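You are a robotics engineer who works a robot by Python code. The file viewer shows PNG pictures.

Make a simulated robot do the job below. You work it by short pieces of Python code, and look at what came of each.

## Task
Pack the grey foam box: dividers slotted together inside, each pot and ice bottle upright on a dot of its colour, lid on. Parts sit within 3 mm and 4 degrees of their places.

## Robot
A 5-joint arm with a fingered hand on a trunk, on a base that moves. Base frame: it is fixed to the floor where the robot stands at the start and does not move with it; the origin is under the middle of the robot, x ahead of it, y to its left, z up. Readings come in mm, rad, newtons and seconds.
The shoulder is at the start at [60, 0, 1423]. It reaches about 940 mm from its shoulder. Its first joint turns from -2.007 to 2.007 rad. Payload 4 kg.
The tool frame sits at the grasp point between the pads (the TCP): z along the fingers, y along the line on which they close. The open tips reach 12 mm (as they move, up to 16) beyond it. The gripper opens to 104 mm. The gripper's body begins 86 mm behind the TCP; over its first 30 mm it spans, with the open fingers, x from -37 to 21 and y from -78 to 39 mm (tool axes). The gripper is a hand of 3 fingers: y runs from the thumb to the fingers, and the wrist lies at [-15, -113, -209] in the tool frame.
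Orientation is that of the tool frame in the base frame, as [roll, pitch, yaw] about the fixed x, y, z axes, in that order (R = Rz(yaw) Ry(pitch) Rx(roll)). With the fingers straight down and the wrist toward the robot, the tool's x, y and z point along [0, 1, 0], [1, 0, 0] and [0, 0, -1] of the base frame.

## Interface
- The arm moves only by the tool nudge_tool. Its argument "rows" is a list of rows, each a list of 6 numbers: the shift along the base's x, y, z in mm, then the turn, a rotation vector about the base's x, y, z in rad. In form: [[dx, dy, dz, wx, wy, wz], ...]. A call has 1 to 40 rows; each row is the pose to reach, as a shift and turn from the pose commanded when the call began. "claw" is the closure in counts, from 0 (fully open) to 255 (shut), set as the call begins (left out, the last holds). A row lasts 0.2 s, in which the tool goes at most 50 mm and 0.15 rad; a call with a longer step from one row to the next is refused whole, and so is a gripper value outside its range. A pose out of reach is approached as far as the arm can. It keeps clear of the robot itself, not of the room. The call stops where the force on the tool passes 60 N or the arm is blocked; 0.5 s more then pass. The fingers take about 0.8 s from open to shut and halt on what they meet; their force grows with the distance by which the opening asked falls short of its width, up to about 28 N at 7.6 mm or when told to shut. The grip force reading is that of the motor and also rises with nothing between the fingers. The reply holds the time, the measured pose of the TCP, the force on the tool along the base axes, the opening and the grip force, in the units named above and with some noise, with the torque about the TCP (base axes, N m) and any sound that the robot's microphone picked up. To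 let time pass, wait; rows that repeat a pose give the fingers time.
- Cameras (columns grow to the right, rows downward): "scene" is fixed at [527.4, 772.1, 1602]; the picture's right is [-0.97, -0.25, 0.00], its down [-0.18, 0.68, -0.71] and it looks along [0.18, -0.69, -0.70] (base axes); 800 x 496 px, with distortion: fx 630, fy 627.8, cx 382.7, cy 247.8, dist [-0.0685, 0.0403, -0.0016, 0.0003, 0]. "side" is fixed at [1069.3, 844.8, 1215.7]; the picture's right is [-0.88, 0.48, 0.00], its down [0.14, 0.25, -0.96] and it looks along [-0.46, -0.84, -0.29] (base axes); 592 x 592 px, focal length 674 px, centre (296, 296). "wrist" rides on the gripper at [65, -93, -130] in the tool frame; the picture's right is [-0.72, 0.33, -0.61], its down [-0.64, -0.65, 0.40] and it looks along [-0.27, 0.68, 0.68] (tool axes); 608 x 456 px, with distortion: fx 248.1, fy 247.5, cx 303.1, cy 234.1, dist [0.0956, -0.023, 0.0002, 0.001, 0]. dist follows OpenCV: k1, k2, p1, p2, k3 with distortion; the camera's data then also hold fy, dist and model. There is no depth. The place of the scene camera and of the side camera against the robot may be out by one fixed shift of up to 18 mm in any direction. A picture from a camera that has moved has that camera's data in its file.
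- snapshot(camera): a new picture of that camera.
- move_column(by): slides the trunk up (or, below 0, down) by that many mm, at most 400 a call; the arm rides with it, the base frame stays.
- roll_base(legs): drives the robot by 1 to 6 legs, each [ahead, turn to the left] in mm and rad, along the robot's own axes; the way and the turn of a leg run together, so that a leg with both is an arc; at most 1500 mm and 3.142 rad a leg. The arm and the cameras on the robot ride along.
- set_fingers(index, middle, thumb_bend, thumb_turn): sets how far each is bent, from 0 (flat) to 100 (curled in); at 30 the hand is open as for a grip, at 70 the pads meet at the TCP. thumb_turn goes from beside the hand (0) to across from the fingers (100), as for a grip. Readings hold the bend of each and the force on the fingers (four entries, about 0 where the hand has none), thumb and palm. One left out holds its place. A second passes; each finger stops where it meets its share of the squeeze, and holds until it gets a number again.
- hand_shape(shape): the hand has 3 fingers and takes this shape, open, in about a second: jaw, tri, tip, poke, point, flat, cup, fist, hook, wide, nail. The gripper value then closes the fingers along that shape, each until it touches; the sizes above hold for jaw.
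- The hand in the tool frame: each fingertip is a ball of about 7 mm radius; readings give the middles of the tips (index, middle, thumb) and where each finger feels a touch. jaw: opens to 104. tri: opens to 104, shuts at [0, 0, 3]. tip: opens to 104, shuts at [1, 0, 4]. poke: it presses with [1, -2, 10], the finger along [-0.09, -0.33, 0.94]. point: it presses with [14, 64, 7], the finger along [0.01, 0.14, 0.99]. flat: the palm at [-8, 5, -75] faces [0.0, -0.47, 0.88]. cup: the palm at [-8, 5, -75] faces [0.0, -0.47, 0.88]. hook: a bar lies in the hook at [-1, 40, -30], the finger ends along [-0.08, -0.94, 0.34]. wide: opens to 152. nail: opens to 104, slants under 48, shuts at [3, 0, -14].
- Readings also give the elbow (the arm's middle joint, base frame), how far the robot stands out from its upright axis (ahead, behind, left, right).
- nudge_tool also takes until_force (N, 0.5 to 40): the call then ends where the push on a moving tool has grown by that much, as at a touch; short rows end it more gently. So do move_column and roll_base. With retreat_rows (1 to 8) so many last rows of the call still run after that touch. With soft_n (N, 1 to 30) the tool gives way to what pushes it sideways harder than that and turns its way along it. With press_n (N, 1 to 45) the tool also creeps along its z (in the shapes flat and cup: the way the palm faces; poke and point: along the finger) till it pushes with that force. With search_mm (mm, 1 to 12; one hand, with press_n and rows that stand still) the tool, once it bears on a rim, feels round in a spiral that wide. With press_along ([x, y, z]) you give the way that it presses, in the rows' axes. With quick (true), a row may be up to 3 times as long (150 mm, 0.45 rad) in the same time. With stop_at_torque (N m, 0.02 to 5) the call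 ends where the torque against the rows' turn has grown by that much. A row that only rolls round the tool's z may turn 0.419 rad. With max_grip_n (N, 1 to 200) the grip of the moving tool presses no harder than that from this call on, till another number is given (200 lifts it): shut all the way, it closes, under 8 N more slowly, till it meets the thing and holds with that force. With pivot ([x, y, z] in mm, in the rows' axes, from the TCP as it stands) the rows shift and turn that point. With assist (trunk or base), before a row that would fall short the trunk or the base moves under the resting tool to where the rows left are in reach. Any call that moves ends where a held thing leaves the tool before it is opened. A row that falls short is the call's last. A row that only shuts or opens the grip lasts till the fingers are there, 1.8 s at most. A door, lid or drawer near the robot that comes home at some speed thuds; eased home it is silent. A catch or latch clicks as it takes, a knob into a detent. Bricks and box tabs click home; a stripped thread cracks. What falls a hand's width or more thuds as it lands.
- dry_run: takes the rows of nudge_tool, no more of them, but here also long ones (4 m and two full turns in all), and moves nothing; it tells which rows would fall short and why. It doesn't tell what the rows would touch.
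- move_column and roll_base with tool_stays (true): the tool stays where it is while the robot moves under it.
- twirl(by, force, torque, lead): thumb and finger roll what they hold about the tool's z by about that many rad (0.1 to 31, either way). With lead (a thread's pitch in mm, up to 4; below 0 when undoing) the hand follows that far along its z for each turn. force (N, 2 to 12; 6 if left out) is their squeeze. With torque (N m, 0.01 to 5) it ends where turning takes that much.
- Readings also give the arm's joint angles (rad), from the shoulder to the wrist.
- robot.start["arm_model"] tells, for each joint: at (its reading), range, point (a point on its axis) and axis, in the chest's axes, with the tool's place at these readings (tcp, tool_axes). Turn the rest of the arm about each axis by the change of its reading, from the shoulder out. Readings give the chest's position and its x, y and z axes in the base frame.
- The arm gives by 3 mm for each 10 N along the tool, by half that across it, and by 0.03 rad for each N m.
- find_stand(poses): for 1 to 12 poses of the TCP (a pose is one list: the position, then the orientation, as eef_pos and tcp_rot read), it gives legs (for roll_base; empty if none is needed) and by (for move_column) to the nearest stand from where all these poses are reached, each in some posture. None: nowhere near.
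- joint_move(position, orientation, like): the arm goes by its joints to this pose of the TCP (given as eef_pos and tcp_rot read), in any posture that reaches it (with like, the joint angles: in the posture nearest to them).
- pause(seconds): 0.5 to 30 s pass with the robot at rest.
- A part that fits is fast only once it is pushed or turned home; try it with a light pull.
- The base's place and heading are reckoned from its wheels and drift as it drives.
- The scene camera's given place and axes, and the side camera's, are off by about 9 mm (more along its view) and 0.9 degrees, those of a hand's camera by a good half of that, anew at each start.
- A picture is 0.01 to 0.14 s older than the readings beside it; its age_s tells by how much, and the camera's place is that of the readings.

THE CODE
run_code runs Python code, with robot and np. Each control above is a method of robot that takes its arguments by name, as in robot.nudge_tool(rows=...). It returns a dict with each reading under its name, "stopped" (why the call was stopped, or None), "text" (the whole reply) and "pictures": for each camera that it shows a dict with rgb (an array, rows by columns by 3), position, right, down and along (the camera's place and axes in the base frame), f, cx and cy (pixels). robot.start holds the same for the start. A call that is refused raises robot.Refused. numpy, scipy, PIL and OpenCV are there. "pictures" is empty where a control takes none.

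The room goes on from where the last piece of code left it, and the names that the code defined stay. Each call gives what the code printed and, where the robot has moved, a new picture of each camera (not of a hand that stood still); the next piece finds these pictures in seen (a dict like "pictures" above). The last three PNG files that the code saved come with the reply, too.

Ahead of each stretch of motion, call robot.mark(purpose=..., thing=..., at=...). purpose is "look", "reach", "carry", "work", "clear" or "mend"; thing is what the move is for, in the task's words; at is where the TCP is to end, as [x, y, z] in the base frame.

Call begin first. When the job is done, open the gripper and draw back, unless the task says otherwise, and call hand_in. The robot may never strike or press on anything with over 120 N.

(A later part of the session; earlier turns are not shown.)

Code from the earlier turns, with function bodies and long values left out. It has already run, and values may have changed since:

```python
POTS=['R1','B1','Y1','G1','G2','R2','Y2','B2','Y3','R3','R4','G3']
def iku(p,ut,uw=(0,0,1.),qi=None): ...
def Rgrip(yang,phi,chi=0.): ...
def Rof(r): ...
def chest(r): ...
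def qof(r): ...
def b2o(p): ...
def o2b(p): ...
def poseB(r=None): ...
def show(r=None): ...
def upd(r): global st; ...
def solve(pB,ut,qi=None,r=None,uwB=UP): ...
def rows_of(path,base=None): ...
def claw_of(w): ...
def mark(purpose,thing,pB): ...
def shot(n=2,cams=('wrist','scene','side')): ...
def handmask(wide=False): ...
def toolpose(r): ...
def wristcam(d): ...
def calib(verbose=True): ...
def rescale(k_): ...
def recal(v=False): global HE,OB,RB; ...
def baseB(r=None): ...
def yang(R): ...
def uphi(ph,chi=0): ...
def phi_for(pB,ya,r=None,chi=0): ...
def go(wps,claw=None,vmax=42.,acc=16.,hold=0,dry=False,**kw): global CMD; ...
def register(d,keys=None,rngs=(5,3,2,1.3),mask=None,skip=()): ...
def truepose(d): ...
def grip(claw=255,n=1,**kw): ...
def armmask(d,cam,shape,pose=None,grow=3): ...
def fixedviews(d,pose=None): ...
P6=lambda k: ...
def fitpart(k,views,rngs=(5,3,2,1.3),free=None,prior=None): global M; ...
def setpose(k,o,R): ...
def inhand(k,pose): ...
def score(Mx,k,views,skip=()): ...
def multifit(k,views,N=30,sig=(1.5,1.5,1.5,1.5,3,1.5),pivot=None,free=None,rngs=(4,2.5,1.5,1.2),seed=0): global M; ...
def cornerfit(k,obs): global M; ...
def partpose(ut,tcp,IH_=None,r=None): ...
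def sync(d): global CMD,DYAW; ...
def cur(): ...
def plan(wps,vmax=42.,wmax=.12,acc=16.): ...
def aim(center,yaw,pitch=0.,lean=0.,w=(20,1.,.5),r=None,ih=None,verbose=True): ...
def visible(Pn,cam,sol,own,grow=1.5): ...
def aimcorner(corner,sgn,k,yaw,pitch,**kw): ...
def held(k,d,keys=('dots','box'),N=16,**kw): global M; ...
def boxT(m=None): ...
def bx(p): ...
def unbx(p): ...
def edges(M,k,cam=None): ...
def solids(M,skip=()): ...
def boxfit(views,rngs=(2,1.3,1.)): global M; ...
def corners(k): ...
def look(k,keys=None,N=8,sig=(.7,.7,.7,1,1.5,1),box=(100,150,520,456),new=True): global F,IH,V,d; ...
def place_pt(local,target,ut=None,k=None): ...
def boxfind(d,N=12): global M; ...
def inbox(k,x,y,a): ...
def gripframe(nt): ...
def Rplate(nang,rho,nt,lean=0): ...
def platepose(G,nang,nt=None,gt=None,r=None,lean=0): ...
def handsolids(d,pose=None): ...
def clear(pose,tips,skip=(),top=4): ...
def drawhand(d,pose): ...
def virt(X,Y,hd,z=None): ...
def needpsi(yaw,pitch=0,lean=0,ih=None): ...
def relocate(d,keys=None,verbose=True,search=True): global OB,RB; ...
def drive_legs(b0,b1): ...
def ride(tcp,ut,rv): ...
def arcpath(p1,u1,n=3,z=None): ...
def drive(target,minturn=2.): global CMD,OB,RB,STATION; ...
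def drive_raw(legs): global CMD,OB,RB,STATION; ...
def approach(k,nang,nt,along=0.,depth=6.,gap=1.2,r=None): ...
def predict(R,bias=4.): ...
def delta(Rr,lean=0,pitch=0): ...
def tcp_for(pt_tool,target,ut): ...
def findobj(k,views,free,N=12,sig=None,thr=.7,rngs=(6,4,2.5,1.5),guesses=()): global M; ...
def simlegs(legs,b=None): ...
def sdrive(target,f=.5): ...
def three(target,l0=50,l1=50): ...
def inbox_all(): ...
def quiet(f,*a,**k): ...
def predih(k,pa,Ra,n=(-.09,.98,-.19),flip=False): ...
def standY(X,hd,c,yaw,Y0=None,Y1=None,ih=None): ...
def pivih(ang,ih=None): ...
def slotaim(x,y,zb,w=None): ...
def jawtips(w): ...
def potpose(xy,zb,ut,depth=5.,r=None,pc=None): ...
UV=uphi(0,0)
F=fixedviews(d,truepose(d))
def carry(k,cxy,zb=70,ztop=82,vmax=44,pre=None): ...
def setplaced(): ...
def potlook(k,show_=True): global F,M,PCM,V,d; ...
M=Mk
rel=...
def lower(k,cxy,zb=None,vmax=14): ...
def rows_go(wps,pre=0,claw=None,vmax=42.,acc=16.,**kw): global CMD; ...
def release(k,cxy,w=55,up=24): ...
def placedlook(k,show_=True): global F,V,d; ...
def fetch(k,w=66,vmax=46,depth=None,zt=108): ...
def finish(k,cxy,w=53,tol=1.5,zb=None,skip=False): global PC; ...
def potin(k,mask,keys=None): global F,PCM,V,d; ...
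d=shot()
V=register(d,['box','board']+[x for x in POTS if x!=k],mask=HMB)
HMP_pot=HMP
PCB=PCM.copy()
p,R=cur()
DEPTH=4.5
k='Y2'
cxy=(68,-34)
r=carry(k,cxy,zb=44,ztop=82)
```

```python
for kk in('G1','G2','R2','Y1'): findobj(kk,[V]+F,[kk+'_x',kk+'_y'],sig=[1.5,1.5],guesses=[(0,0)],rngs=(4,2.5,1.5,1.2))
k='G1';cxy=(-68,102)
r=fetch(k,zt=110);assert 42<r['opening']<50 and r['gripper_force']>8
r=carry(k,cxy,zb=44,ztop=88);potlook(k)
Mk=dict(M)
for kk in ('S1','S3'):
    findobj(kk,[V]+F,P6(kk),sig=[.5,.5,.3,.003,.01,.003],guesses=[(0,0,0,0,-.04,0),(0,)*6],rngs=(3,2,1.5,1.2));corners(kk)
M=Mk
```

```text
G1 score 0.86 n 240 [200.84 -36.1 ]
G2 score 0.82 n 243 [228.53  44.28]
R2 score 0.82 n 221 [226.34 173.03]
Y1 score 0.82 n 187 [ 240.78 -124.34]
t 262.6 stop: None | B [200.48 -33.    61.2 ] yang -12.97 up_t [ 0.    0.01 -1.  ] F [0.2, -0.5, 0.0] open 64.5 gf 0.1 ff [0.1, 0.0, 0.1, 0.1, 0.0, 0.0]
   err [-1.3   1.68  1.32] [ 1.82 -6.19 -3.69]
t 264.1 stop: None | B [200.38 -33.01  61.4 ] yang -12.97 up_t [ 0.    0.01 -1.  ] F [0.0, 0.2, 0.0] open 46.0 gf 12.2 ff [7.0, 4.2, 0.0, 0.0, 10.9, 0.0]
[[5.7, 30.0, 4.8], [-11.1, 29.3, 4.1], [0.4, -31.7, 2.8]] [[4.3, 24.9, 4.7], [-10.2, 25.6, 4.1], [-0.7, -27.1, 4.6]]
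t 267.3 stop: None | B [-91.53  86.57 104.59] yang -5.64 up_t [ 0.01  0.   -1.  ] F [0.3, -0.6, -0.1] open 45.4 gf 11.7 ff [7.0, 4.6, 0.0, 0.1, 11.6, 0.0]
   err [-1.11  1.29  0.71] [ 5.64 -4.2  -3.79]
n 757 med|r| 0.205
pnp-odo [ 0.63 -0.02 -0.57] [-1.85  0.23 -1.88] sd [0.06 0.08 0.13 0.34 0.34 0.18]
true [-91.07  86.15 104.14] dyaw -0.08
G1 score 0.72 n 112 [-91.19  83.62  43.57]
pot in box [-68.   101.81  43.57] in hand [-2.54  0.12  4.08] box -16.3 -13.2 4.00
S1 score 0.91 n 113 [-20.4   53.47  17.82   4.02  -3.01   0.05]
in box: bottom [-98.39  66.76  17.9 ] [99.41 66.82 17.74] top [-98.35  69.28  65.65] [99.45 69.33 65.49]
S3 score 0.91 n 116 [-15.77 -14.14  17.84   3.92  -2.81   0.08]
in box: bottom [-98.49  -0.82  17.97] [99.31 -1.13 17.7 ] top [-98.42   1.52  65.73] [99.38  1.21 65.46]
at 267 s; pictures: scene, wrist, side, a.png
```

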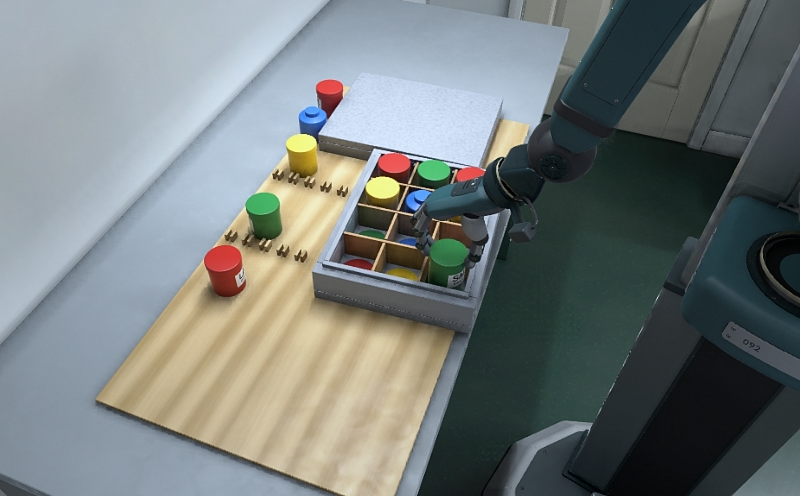

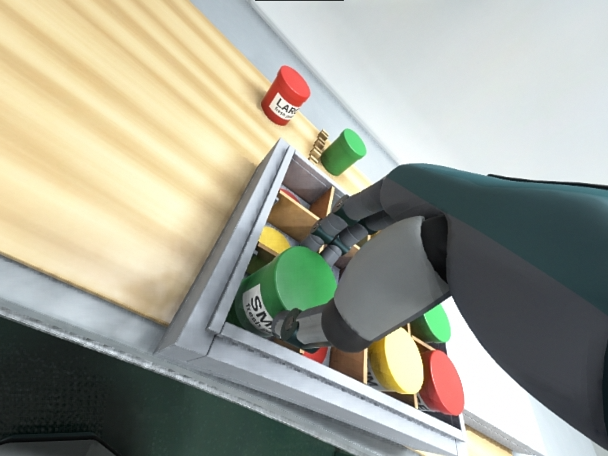

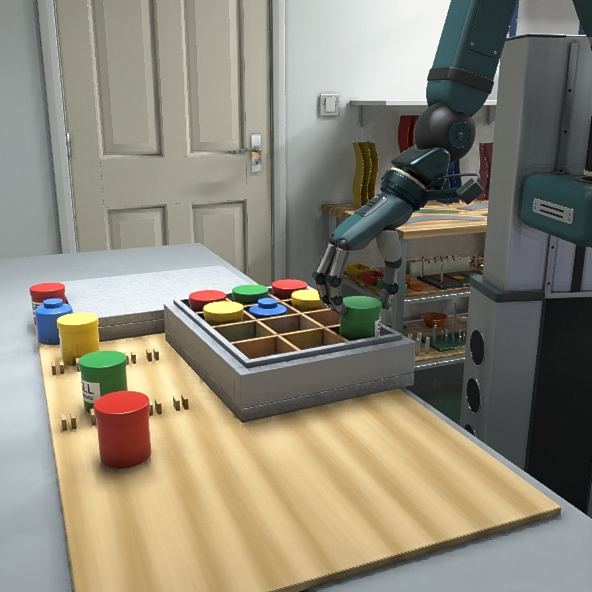

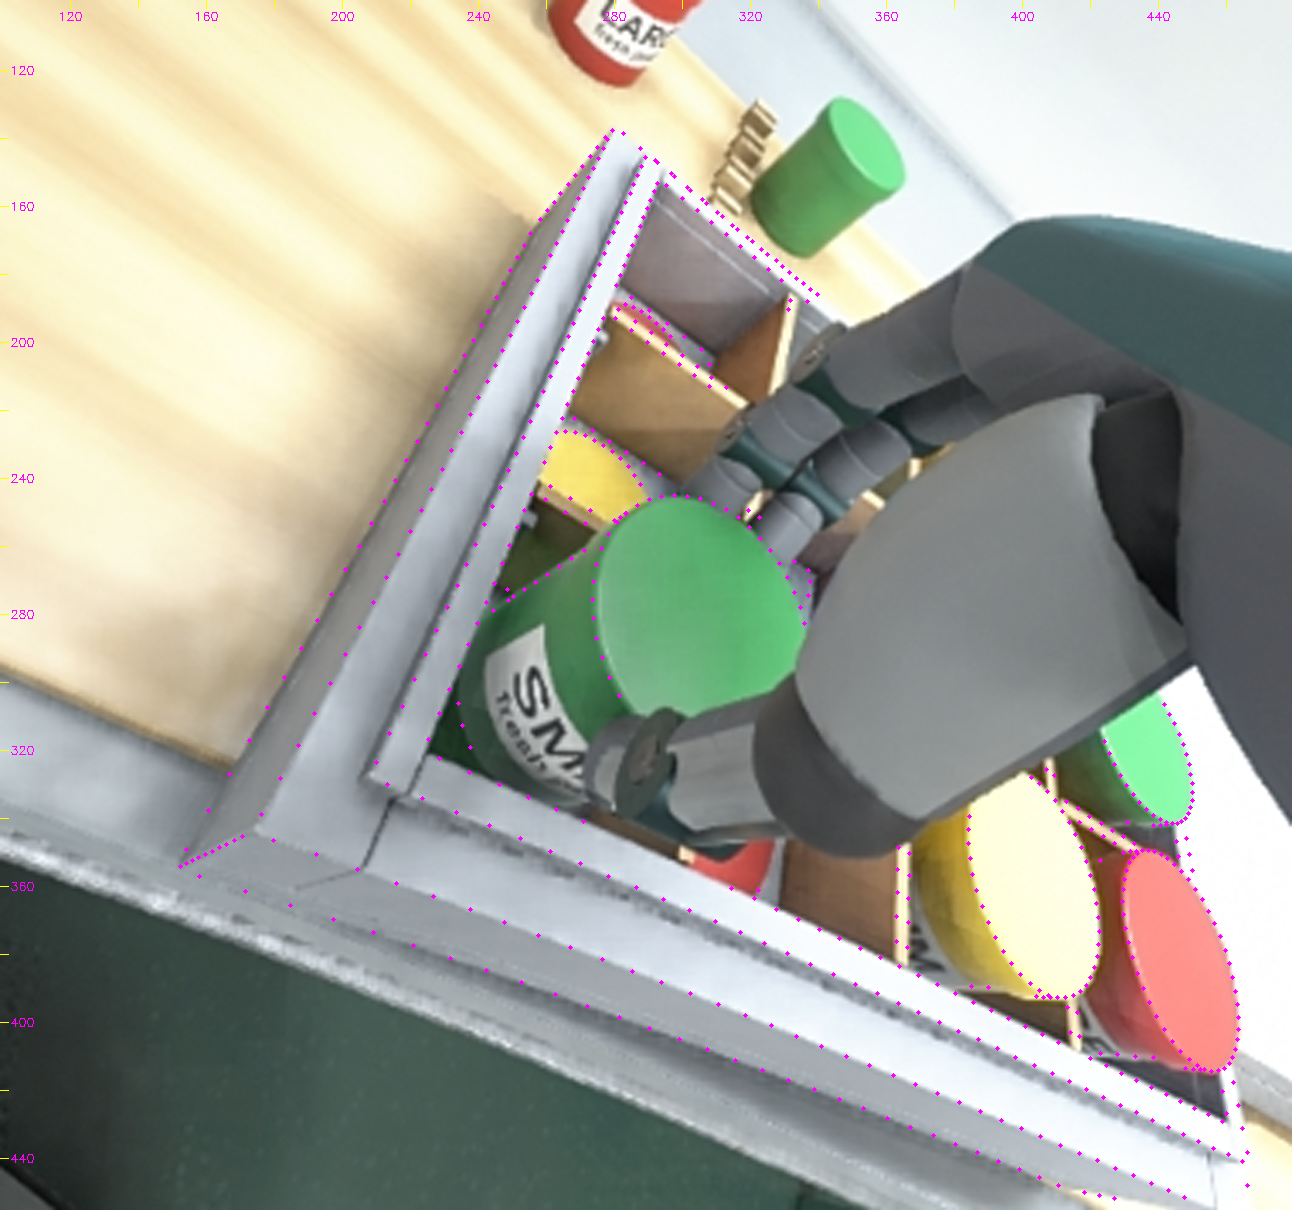

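```python
rel['S1']=(np.array([.5,68.6]),0.);rel['S3']=(np.array([.4,.8]),0.)
ok=finish(k,cxy)
if ok:
    k='G2';cxy=(68,34)
    r=fetch(k,zt=110);assert 42<r['opening']<50 and r['gripper_force']>8
    r=carry(k,cxy,zb=44,ztop=84);potlook(k,False)
    if abs(unbx(np.array([M[k+'_x'],M[k+'_y'],0]))[:2]-cxy).max()<5: ok=finish(k,cxy)
```

```text
t 268.7 stop: None | B [-89.3   86.14  80.49] yang -5.64 up_t [ 0.01  0.   -1.  ] F [-0.5, -0.1, -0.6] open 45.4 gf 12.2 ff [7.0, 4.6, 0.0, 0.1, 11.6, 0.0]
   err [ 1.79 -0.21  1.15] [ 1.85 -0.22 -0.01]
n 680 med|r| 0.203
pnp-odo [-0.34  0.59 -0.94] [-1.61  0.11 -1.94] sd [0.06 0.07 0.12 0.34 0.33 0.18]
true [-89.8   86.35  79.66] dyaw -0.10
G1 score 0.76 n 87 [-89.4   82.98  18.64]
pot in box [-66.24 101.08  18.64] in hand [-3.33  0.72  4.53] box -16.3 -13.2 4.01
t 269.4 stop: None | B [-91.26  86.3   79.09] yang -5.64 up_t [ 0.01  0.   -1.  ] F [-1.2, 0.1, -0.8] open 45.4 gf 11.9 ff [7.0, 4.6, 0.0, 0.0, 12.0, 0.1]
   err [ 0.09 -0.73 -0.71] [ 1.8   1.88 -1.18]
n 680 med|r| 0.201
pnp-odo [ 0.05  0.78 -0.58] [-1.77 -2.06 -1.61] sd [0.06 0.07 0.13 0.36 0.33 0.18]
true [-91.06  86.72  78.82] dyaw -0.12
G1 score 0.76 n 87 [-90.8   83.17  17.63]
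pot in box [-67.63 101.34  17.63] in hand [-3.52  0.59  4.7 ] box -16.3 -13.2 4.00
t 271.5 stop: None | B [-92.33  87.65 102.49] yang -5.64 up_t [ 0.01  0.   -1.  ] F [-0.6, 0.0, 0.4] open 53.2 gf 0.1 ff [0.1, 0.0, 0.0, 0.0, 0.0, 0.0]
n 758 med|r| 0.199
pnp-odo [ 0.54 -0.57 -0.15] [-1.2  -1.58 -1.79] sd [0.06 0.08 0.13 0.32 0.33 0.17]
true [-91.72  86.77 102.57] dyaw -0.10
G1 score 0.82 n 143 [-91.7   83.51]
PLACED G1 [-68.54 101.77  17.77] box -16.2 -13.2 4.00
t 274.4 stop: None | B [229.16  46.97  61.43] yang -5.75 up_t [-0.  0. -1.] F [0.5, 0.3, 0.1] open 64.3 gf 0.0 ff [0.0, 0.0, 0.0, 0.0, 0.1, 0.0]
   err [-0.13  1.16  1.54] [-4.13 -1.22  6.49]
t 275.5 stop: None | B [229.16  46.97  61.53] yang -5.75 up_t [-0.  0. -1.] F [-0.2, -0.5, 0.6] open 48.1 gf 12.6 ff [3.7, 1.7, 0.1, 0.0, 5.6, 0.1]
[[6.4, 29.4, 4.0], [-10.4, 29.6, 4.0], [-0.4, -32.7, 3.1]] [[5.0, 25.5, 3.3], [-9.0, 24.4, 5.3], [-0.7, -26.9, 4.4]]
t 277.9 stop: None | B [ 49.91  27.52 103.84] yang -9.88 up_t [-0.  0. -1.] F [0.7, -0.1, 0.0] open 44.9 gf 11.8 ff [7.7, 4.2, 0.1, 0.1, 11.4, 0.0]
   err [-0.19  0.64 -0.04] [-4.31 -1.92  2.69]
n 454 med|r| 0.239
pnp-odo [-0.25 -1.28 -0.27] [ 0.96 -1.98 -0.41] sd [0.1  0.07 0.08 0.3  0.46 0.22]
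true [ 49.88  26.33 103.66] dyaw -0.01
G2 score 0.74 n 110 [49.89 24.43 40.51]
pot in box [68.52 32.92 40.51] in hand [-1.85  0.31  6.67] box -16.2 -13.2 4.01
t 279.3 stop: None | B [49.48 28.36 82.24] yang -9.76 up_t [-0.  0. -1.] F [-0.1, 0.0, -0.7] open 45.0 gf 11.8 ff [7.6, 3.5, 0.0, 0.0, 11.2, 0.0]
   err [0.2  0.98 0.32] [1.   1.64 0.57]
n 452 med|r| 0.274
pnp-odo [ 0.09 -0.48 -0.31] [-0.52 -2.23 -1.56] sd [0.09 0.07 0.08 0.35 0.46 0.21]
true [49.72 27.68 82.16] dyaw -0.05
G2 score 0.75 n 85 [49.44 25.69 19.36]
pot in box [68.15 34.2  19.36] in hand [-1.99  0.03  6.32] box -16.1 -13.2 4.01
t 281.2 stop: None | B [ 48.78  28.14 106.44] yang -9.76 up_t [-0.  0. -1.] F [-0.5, 0.1, -0.5] open 52.9 gf 0.0 ff [0.1, 0.0, 0.1, 0.0, 0.0, 0.1]
n 479 med|r| 0.241
pnp-odo [ 0.7  -0.68 -1.  ] [-0.4  -1.13 -1.94] sd [0.1  0.07 0.08 0.3  0.47 0.22]
true [ 49.47  27.24 105.57] dyaw -0.03
G2 score 0.83 n 140 [49.25 25.43]
PLACED G2 [67.95 33.96 17.77] box -16.2 -13.2 4.02
at 281 s; pictures: scene, wrist, side, a.png
```

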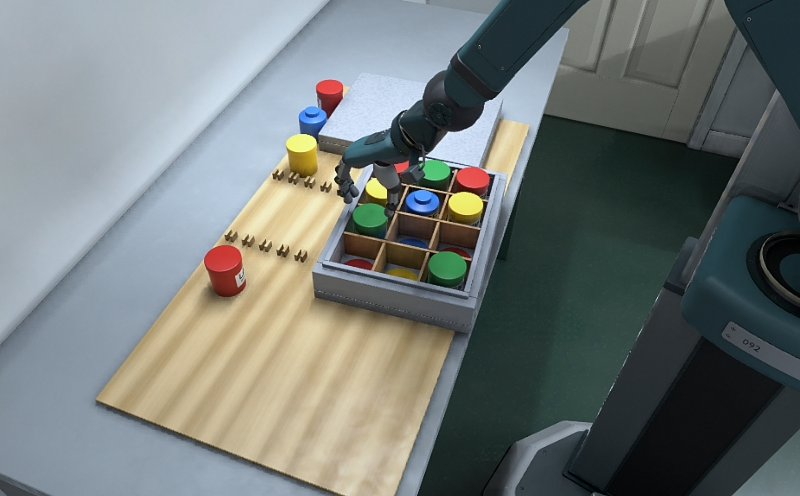

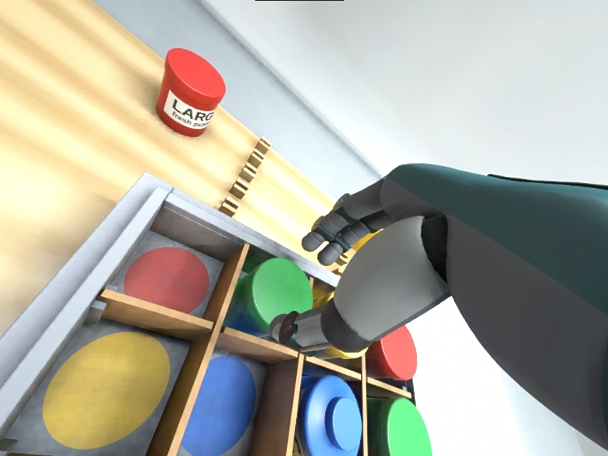

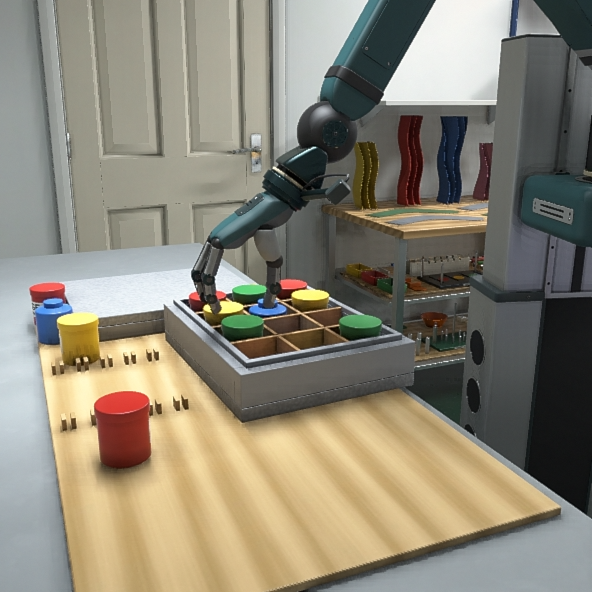

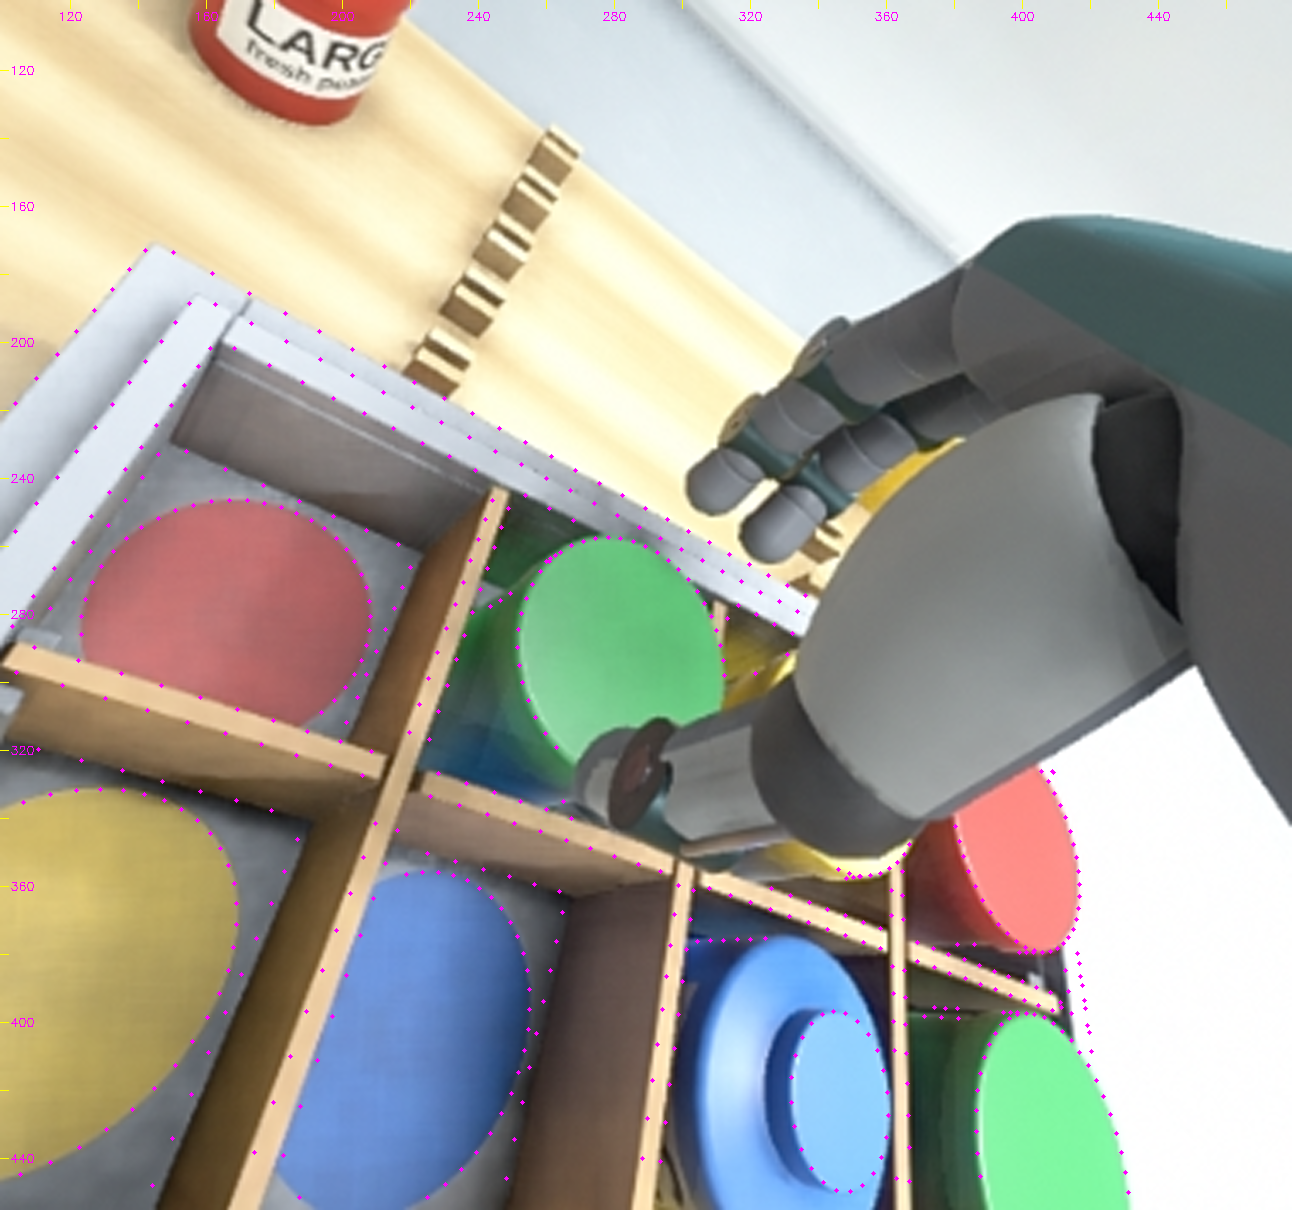

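```python
k='R2';cxy=(68,102)
r=fetch(k,zt=110,depth=5.6);assert 42<r['opening']<50 and r['gripper_force']>8
r=carry(k,cxy,zb=44,ztop=82);potlook(k,False)
if abs(unbx(np.array([M[k+'_x'],M[k+'_y'],0]))[:2]-cxy).max()<5: ok=finish(k,cxy)
```

```text
t 283.8 stop: None | B [226.21 174.84  60.41] yang 4.04 up_t [-0. -0. -1.] F [-0.1, -0.9, -0.1] open 66.2 gf 0.0 ff [0.0, 0.0, 0.1, 0.0, 0.0, 0.0]
   err [-0.61  0.17  1.63] [-1.2   0.47  1.26]
t 285.1 stop: None | B [226.15 175.23  60.41] yang 4.04 up_t [-0. -0. -1.] F [-0.6, 0.2, -0.9] open 46.5 gf 12.2 ff [5.2, 3.0, 0.0, 0.1, 8.2, 0.0]
[[7.1, 30.1, 4.9], [-10.9, 28.8, 4.4], [0.0, -33.1, 3.2]] [[5.1, 25.6, 4.7], [-10.2, 25.0, 4.6], [-0.3, -26.9, 4.3]]
t 287.9 stop: None | B [ 45.81  96.33 104.83] yang -2.77 up_t [-0. -0. -1.] F [-0.5, -0.1, -0.2] open 46.0 gf 12.3 ff [7.0, 4.3, 0.0, 0.0, 11.6, 0.0]
   err [0.59 1.45 0.95] [-4.01  0.75  5.16]
n 366 med|r| 0.237
pnp-odo [-0.08 -1.48 -1.04] [ 2.61 -4.54 -0.87] sd [0.17 0.07 0.13 0.33 0.61 0.45]
true [ 46.25  95.11 104.02] dyaw 0.11
R2 score 0.78 n 118 [46.72 93.31 44.04]
pot in box [ 70.16 101.84  44.04] in hand [-1.76  0.54  3.51] box -16.1 -13.2 4.01
t 289.3 stop: None | B [42.56 94.14 80.83] yang -2.89 up_t [-0.01 -0.   -1.  ] F [-0.6, -0.3, 0.2] open 46.0 gf 11.9 ff [7.1, 4.3, 0.0, 0.1, 11.7, 0.0]
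   err [-1.52 -0.97  2.07] [-4.59  4.65  1.06]
n 356 med|r| 0.252
pnp-odo [ 0.48 -0.37 -1.05] [ 3.4  -4.47  0.16] sd [0.16 0.07 0.13 0.34 0.59 0.46]
true [43.62 94.21 79.95] dyaw 0.07
R2 score 0.78 n 84 [44.04 92.36 20.18]
pot in box [ 67.4  101.06  20.18] in hand [-1.82  0.5   3.3 ] box -16.2 -13.2 4.00
t 291.4 stop: None | B [ 42.57  95.16 103.63] yang -2.78 up_t [-0. -0. -1.] F [0.5, -0.4, -0.4] open 52.5 gf 0.1 ff [0.0, 0.0, 0.0, 0.1, 0.0, 0.1]
n 387 med|r| 0.242
pnp-odo [-0.1  -0.48 -0.66] [ 2.18 -6.78 -0.63] sd [0.16 0.07 0.13 0.33 0.6  0.42]
true [ 43.27  94.9  103.44] dyaw 0.14
R2 score 0.82 n 139 [43.37 92.43]
PLACED R2 [ 66.75 101.18  17.77] box -16.1 -13.2 4.02
at 291 s; pictures: scene, wrist, side, a.png
```

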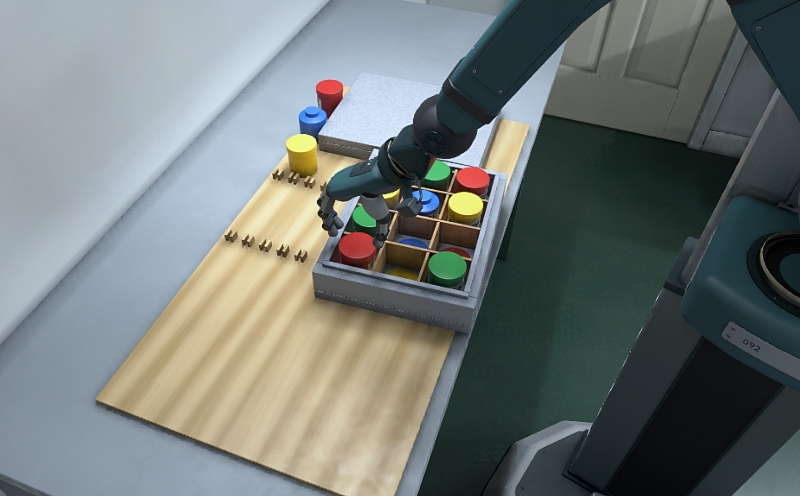

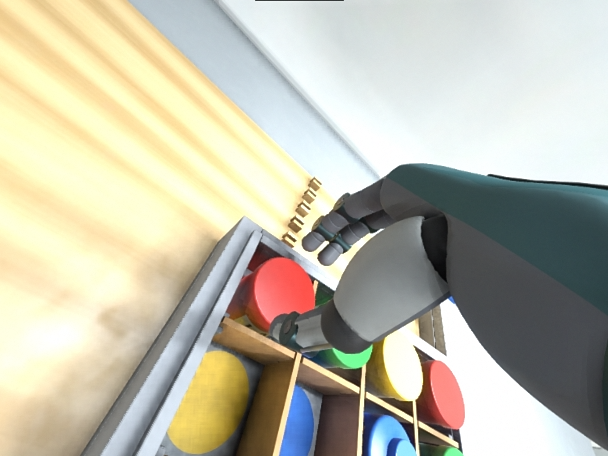

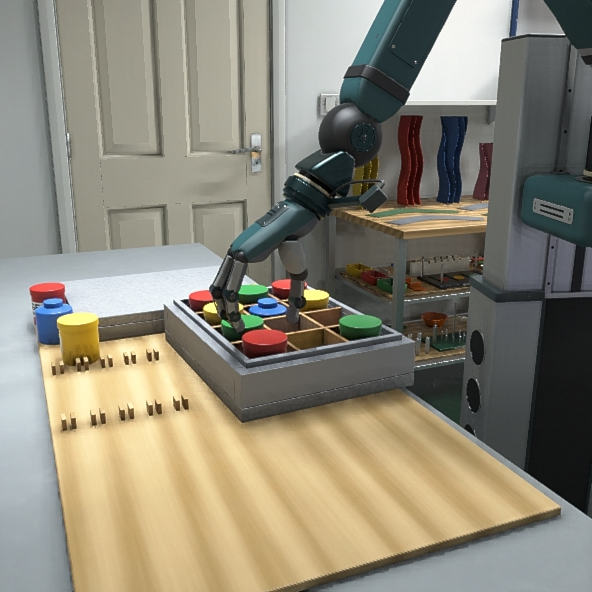

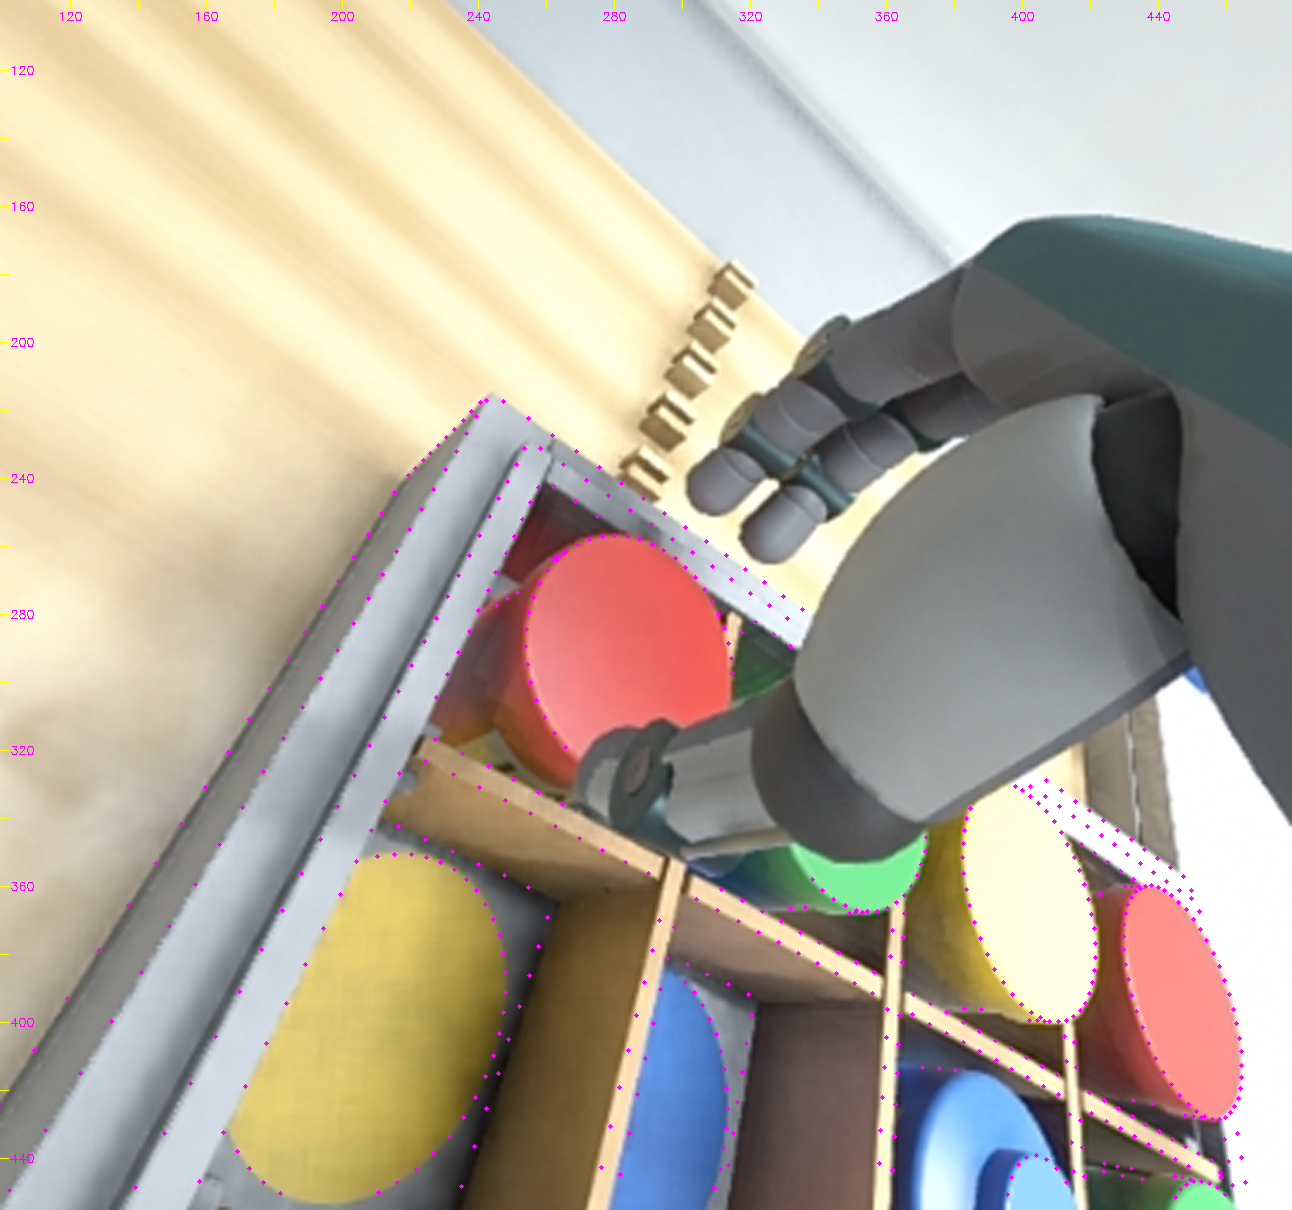

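```python
TCL=[[5.6,29.5,4.3],[-11,29,4],[0,-32.7,3.3]];TOP=[[6,33,3.8],[-11,33.5,4],[-.5,-35.5,3.2]]
for Y in(-200,-250):
  rv=virt(-497,Y,84);print('stand',Y)
  for kk in('R1','B1','Y1'): print('  ',kk,potpose(np.array([M[kk+'_x'],M[kk+'_y']]),0,UV,r=rv)[2:],potpose(np.array([M[kk+'_x'],M[kk+'_y']]),60,UV,r=rv)[2:])
  for kk,cxy in(('Y1',(0,102)),('R1',(-68,34))):
    for ph in(0,-5,-8):
        t,Rb,q,e=potpose(bx((*cxy,0)),M['zf']+1,uphi(ph,0),depth=4.5,r=rv)
        f=lambda T:[c for c in clear((t,Rb),T,skip=(kk,),top=8) if c[0] in POTS][:2]+[c for c in clear((t,Rb),T,skip=(kk,),top=8) if c[0] not in POTS][:1]
        print('  ',kk,ph,'yaw %.1f'%(yang(Rb)-4),f(TCL),f(TOP))
# lid pinch postures
UH=np.array([0,1.,0])
for zc in(1207,900,800,750,700):
    out=[]
    for (X,Y,hd),pt in(((-497,-200,84),(-170,-270,19)),((-497,-200,84),(-225,-245,15)),((-497,-200,84),(-185,-265,120)),((-500,-690,84),(-112,-163,100))):
        a_,b_,q,e=solve(pt,UH,np.array([1.,.5,2.,-1.6,0]),r=virt(X,Y,hd,z=zc));out.append((q.round(2),round(e,1)))
    print(zc,out)
```

```text
stand -200
   R1 (array([1.71, 1.3 , 0.76, 0.43, 0.  ]), np.float64(8.483947122783266e-13)) (array([1.71, 1.19, 0.81, 0.5 , 0.  ]), np.float64(7.344399146364878e-13))
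   B1 (array([1.6 , 1.22, 0.93, 0.35, 0.  ]), np.float64(5.610455199318785e-13)) (array([1.6 , 1.11, 0.97, 0.42, 0.  ]), np.float64(2.5533767364448803e-13))
   Y1 (array([ 1.46,  1.11,  1.15,  0.24, -0.  ]), np.float64(3.938184801957665e-13)) (array([ 1.46,  1.  ,  1.18,  0.32, -0.  ]), np.float64(5.064899774766412e-13))
   Y1 0 yaw 20.7 [('R2', (-3.2, 18)), ('G1', (2.9, 33)), ('L2', (1.6, 32))] [('R2', (-5.6, 17)), ('G1', (1.2, 33)), ('L2', (1.6, 32))]
   Y1 -5 yaw 28.0 [('R2', (-1.1, 18)), ('G1', (5.0, 33)), ('L2', (1.7, 32))] [('R2', (-3.3, 17)), ('G1', (3.7, 33)), ('L2', (1.5, 32))]
   Y1 -8 yaw 32.2 [('R2', (0.7, 18)), ('G1', (6.1, 34)), ('L2', (2.0, 32))] [('R2', (-1.3, 17)), ('G1', (5.4, 34)), ('L2', (1.6, 32))]
   R1 0 yaw 15.5 [('G1', (24.4, 4)), ('Y3', (34.5, 32)), ('box', (0.2, 32))] [('G1', (25.1, 4)), ('Y3', (34.6, 32)), ('box', (0.3, 32))]
   R1 -5 yaw 22.8 [('G1', (18.8, 4)), ('Y3', (30.4, 32)), ('box', (0.3, 32))] [('G1', (19.2, 4)), ('Y3', (30.2, 32)), ('box', (0.2, 32))]
   R1 -8 yaw 27.1 [('G1', (15.6, 4)), ('Y3', (28.0, 32)), ('box', (0.5, 32))] [('G1', (15.8, 4)), ('Y3', (27.6, 32)), ('box', (0.2, 32))]
stand -250
   R1 (array([1.65, 1.25, 0.86, 0.39, 0.  ]), np.float64(6.595411436290166e-12)) (array([1.65, 1.14, 0.9 , 0.46, 0.  ]), np.float64(4.7980897203891884e-11))
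   B1 (array([ 1.53,  1.2 ,  0.96,  0.33, -0.  ]), np.float64(8.113222153702484e-13)) (array([ 1.53,  1.09,  1.  ,  0.41, -0.  ]), np.float64(3.422186452971662e-13))
   Y1 (array([ 1.39,  1.12,  1.13,  0.25, -0.  ]), np.float64(6.016892133206844e-13)) (array([ 1.39,  1.01,  1.16,  0.33, -0.  ]), np.float64(3.1818981397975844e-13))
   Y1 0 yaw 25.5 [('R2', (-2.6, 18)), ('G1', (4.4, 33)), ('L2', (1.7, 32))] [('R2', (-4.4, 17)), ('G1', (3.0, 33)), ('L2', (1.6, 32))]
   Y1 -5 yaw 32.7 [('R2', (0.3, 18)), ('G1', (6.8, 34)), ('L2', (2.1, 32))] [('R2', (-1.4, 17)), ('G1', (5.9, 33)), ('L2', (1.7, 32))]
   Y1 -8 yaw 36.9 [('R2', (2.6, 18)), ('G1', (8.1, 34)), ('L2', (2.6, 32))] [('R2', (0.9, 17)), ('G1', (7.5, 34)), ('box', (1.9, 0))]
   R1 0 yaw 21.5 [('G1', (20.9, 4)), ('Y3', (31.2, 32)), ('box', (0.4, 32))] [('G1', (21.4, 4)), ('Y3', (31.0, 32)), ('box', (0.3, 32))]
   R1 -5 yaw 28.8 [('G1', (15.4, 4)), ('Y3', (27.1, 32)), ('box', (0.7, 32))] [('G1', (15.6, 4)), ('Y3', (26.6, 32)), ('box', (0.3, 32))]
   R1 -8 yaw 33.1 [('G1', (12.3, 4)), ('Y3', (24.7, 32)), ('box', (1.1, 32))] [('G1', (12.3, 4)), ('Y3', (24.0, 32)), ('box', (0.5, 32))]
1207 [(array([ 1.88,  1.28,  2.24, -2.01, -0.01]), np.float64(218.9)), (array([ 1.88,  1.22,  2.42, -2.01, -0.01]), np.float64(254.2)), (array([ 1.89,  0.89,  2.57, -2.01, -0.01]), np.float64(204.8)), (array([ 0.6 ,  1.43,  1.6 , -2.01,  0.  ]), np.float64(44.9))]
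900 [(array([ 1.88,  0.51,  2.57, -2.01,  0.01]), np.float64(146.4)), (array([ 1.87,  0.52,  2.57, -2.01,  0.01]), np.float64(204.5)), (array([ 1.89,  0.32,  2.57, -2.01,  0.02]), np.float64(144.2)), (array([ 0.61,  0.6 ,  2.15, -1.82, -0.  ]), np.float64(0.0))]
800 [(array([ 1.88,  0.33,  2.57, -2.01,  0.02]), np.float64(128.9)), (array([ 1.88,  0.31,  2.57, -2.01,  0.02]), np.float64(188.9)), (array([ 1.89, -0.31,  2.57, -1.3 ,  0.  ]), np.float64(131.7)), (array([ 0.6 ,  0.35,  2.15, -1.57, -0.  ]), np.float64(0.0))]
750 [(array([ 1.88,  0.24,  2.57, -2.01,  0.02]), np.float64(123.2)), (array([ 1.88,  0.21,  2.57, -2.01,  0.03]), np.float64(181.1)), (array([ 1.89, -0.31,  2.57, -1.39,  0.01]), np.float64(109.9)), (array([ 0.6 ,  0.24,  2.12, -1.43, -0.  ]), np.float64(0.0))]
700 [(array([ 1.88, -0.11,  2.57, -1.6 ,  0.01]), np.float64(117.8)), (array([ 1.88,  0.12,  2.57, -2.01,  0.04]), np.float64(174.8)), (array([ 1.89, -0.31,  2.57, -1.47,  0.02]), np.float64(100.8)), (array([ 0.6 ,  0.15,  2.07, -1.29, -0.  ]), np.float64(0.0))]
at 291 s; pictures: none, as the robot has not moved
```

```python
print(M)
print(baseB())
```

```text
{'hx': np.float64(119.76291920632865), 'hy': np.float64(153.7323465584919), 'zs': np.float64(58.99943235714412), 'lx': np.float64(107.54640178956123), 'ly': np.float64(141.36878817539596), 'zl': np.float64(66.8447674361034), 'ix': np.float64(100.14954592196575), 'iy': np.float64(134.1133206962498), 'zf': np.float64(17.768990991838116), 'pitch': 68.0, 'rd': np.float64(28.811023660068408), 'dt': np.float64(4.16799155151383), 'dh': np.float64(47.81538120562892), 'LL': np.float64(265.9380241557333), 'LS': np.float64(197.79709691534757), 'sw': np.float64(5.474462748016884), 'rp': np.float64(27.164048502078998), 'rb': np.float64(25.409861965399873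), 'hp': np.float64(60.98335548753359), 'hcap': 10.149253731343284, 'rB': np.float64(26.65067241767537), 'rBc': np.float64(13.544160559127555), 'hB': np.float64(61.03765551932302), 'hBs': 48.71641791044776, 'lid_x': np.float64(88.90645158807327), 'lid_y': np.float64(-312.4339826244924), 'lid_z': 0.0, 'lid_a': np.float64(1.6070155674675248), 'lid_rx': 0.0, 'lid_ry': 0.0, 'lid_hx': np.float64(119.70115120910185), 'lid_hy': np.float64(153.57882040850427), 'lid_h': np.float64(38.85292208369113), 'gw': np.float64(5.893076098532304), 'ribw': np.float64(3.5492689064682086), 'ribd': np.float64(5.879527206727749), 'ribz': np.float64(58.931204217737935), 'bx0': np.float64(-124.79949194742025), 'bx1': np.float64(294.7735668186737), 'by0': np.float64(-421.17234523368245), 'by1': np.float64(416.4204380805401), 'R1_x': np.float64(269.6356675228279), 'R1_y': np.float64(-315.2218270139122), 'R1_z': 0.0, 'B1_x': np.float64(266.2857093489878), 'B1_y': np.float64(-227.02918525382273), 'B1_z': 0.0, 'Y1_x': np.float64(240.78024484331107), 'Y1_y': np.float64(-124.3412946784594), 'Y1_z': 0.0, 'G1_x': np.float64(-91.62944148385658), 'G1_y': np.float64(83.54498180116873), 'G1_z': np.float64(17.768990991838116), 'G2_x': np.float64(49.275335827260605), 'G2_y': np.float64(25.45681365116843), 'G2_z': np.float64(17.768990991838116), 'R2_x': np.float64(43.36862880656546), 'R2_y': np.float64(92.43389807513991), 'R2_z': np.float64(17.768990991838116), 'Y2_x': np.float64(54.32861079496273), 'Y2_y': np.float64(-42.15602379308337), 'Y2_z': np.float64(17.768990991838116), 'B2_x': np.float64(-12.597129364713147), 'B2_y': np.float64(-46.87594189141026), 'B2_z': np.float64(17.768990991838116), 'Y3_x': np.float64(-81.11627301303862), 'Y3_y': np.float64(-53.15659068132809), 'Y3_z': np.float64(17.768990991838116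), 'R3_x': np.float64(58.383636160209434), 'R3_y': np.float64(-109.4317416458041), 'R3_z': np.float64(17.768990991838116), 'R4_x': np.float64(-75.29631769111322), 'R4_y': np.float64(-119.76435690086144), 'R4_z': np.float64(17.768990991838116), 'G3_x': np.float64(-9.638648711867052), 'G3_y': np.float64(-114.86192822057878), 'G3_z': np.float64(17.768990991838116), 'L1_x': np.float64(17.598213164070668), 'L1_y': np.float64(-9.505246014213935), 'L1_z': np.float64(17.768990991838116), 'L1_a': np.float64(1.6409047443158222), 'L1_rx': np.float64(0.0), 'L1_ry': np.float64(0.0), 'L2_x': np.float64(-50.064091997052216), 'L2_y': np.float64(-14.557469315205653), 'L2_z': np.float64(17.768990991838116), 'L2_a': np.float64(-1.5006879092739709), 'L2_rx': np.float64(0.0), 'L2_ry': np.float64(0.0), 'S1_x': np.float64(-20.434169003537086), 'S1_y': np.float64(55.2897222059884), 'S1_z': np.float64(17.768990991838116), 'S1_a': np.float64(0.0701084175209257), 'S1_rx': np.float64(0.0), 'S1_ry': np.float64(0.0), 'S2_x': np.float64(-12.38085002342059), 'S2_y': np.float64(-79.37695538503442), 'S2_z': np.float64(17.768990991838116), 'S2_a': np.float64(-3.0714842360688674), 'S2_rx': np.float64(0.0), 'S2_ry': np.float64(0.0), 'S3_x': np.float64(-15.784465617036156), 'S3_y': np.float64(-12.350726184139534), 'S3_z': np.float64(17.768990991838116), 'S3_a': np.float64(0.0701084175209257), 'S3_rx': np.float64(0.0), 'S3_ry': np.float64(0.0), 'gx': np.float64(33.96320496236381), 'g0': np.float64(-0.03950647882705824), 'box_x': np.float64(-16.127442182434155), 'box_y': np.float64(-13.176781312800928), 'box_a': np.float64(0.0701084175209257)}
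(array([-515.64,   51.08,  347.35]), np.float64(75.1789259580289), array([-500.29,  109.09,  347.36]))
at 291 s; pictures: none, as the robot has not moved
```

```python
from PIL import Image
d=shot()
print(d.keys())
for c in ['scene','side','wrist']:
    r_=robot.snapshot(camera=c)
    im=Image.fromarray(r_['pictures'][c]['rgb']);im=im.resize((im.width*2,im.height*2),Image.LANCZOS);im.save(f'/tmp/now_{c}.png')
```

```text
dict_keys(['wrist', 'scene', 'side', 'st', 'station'])
at 291 s; pictures: now_scene.png, now_side.png, now_wrist.png
```

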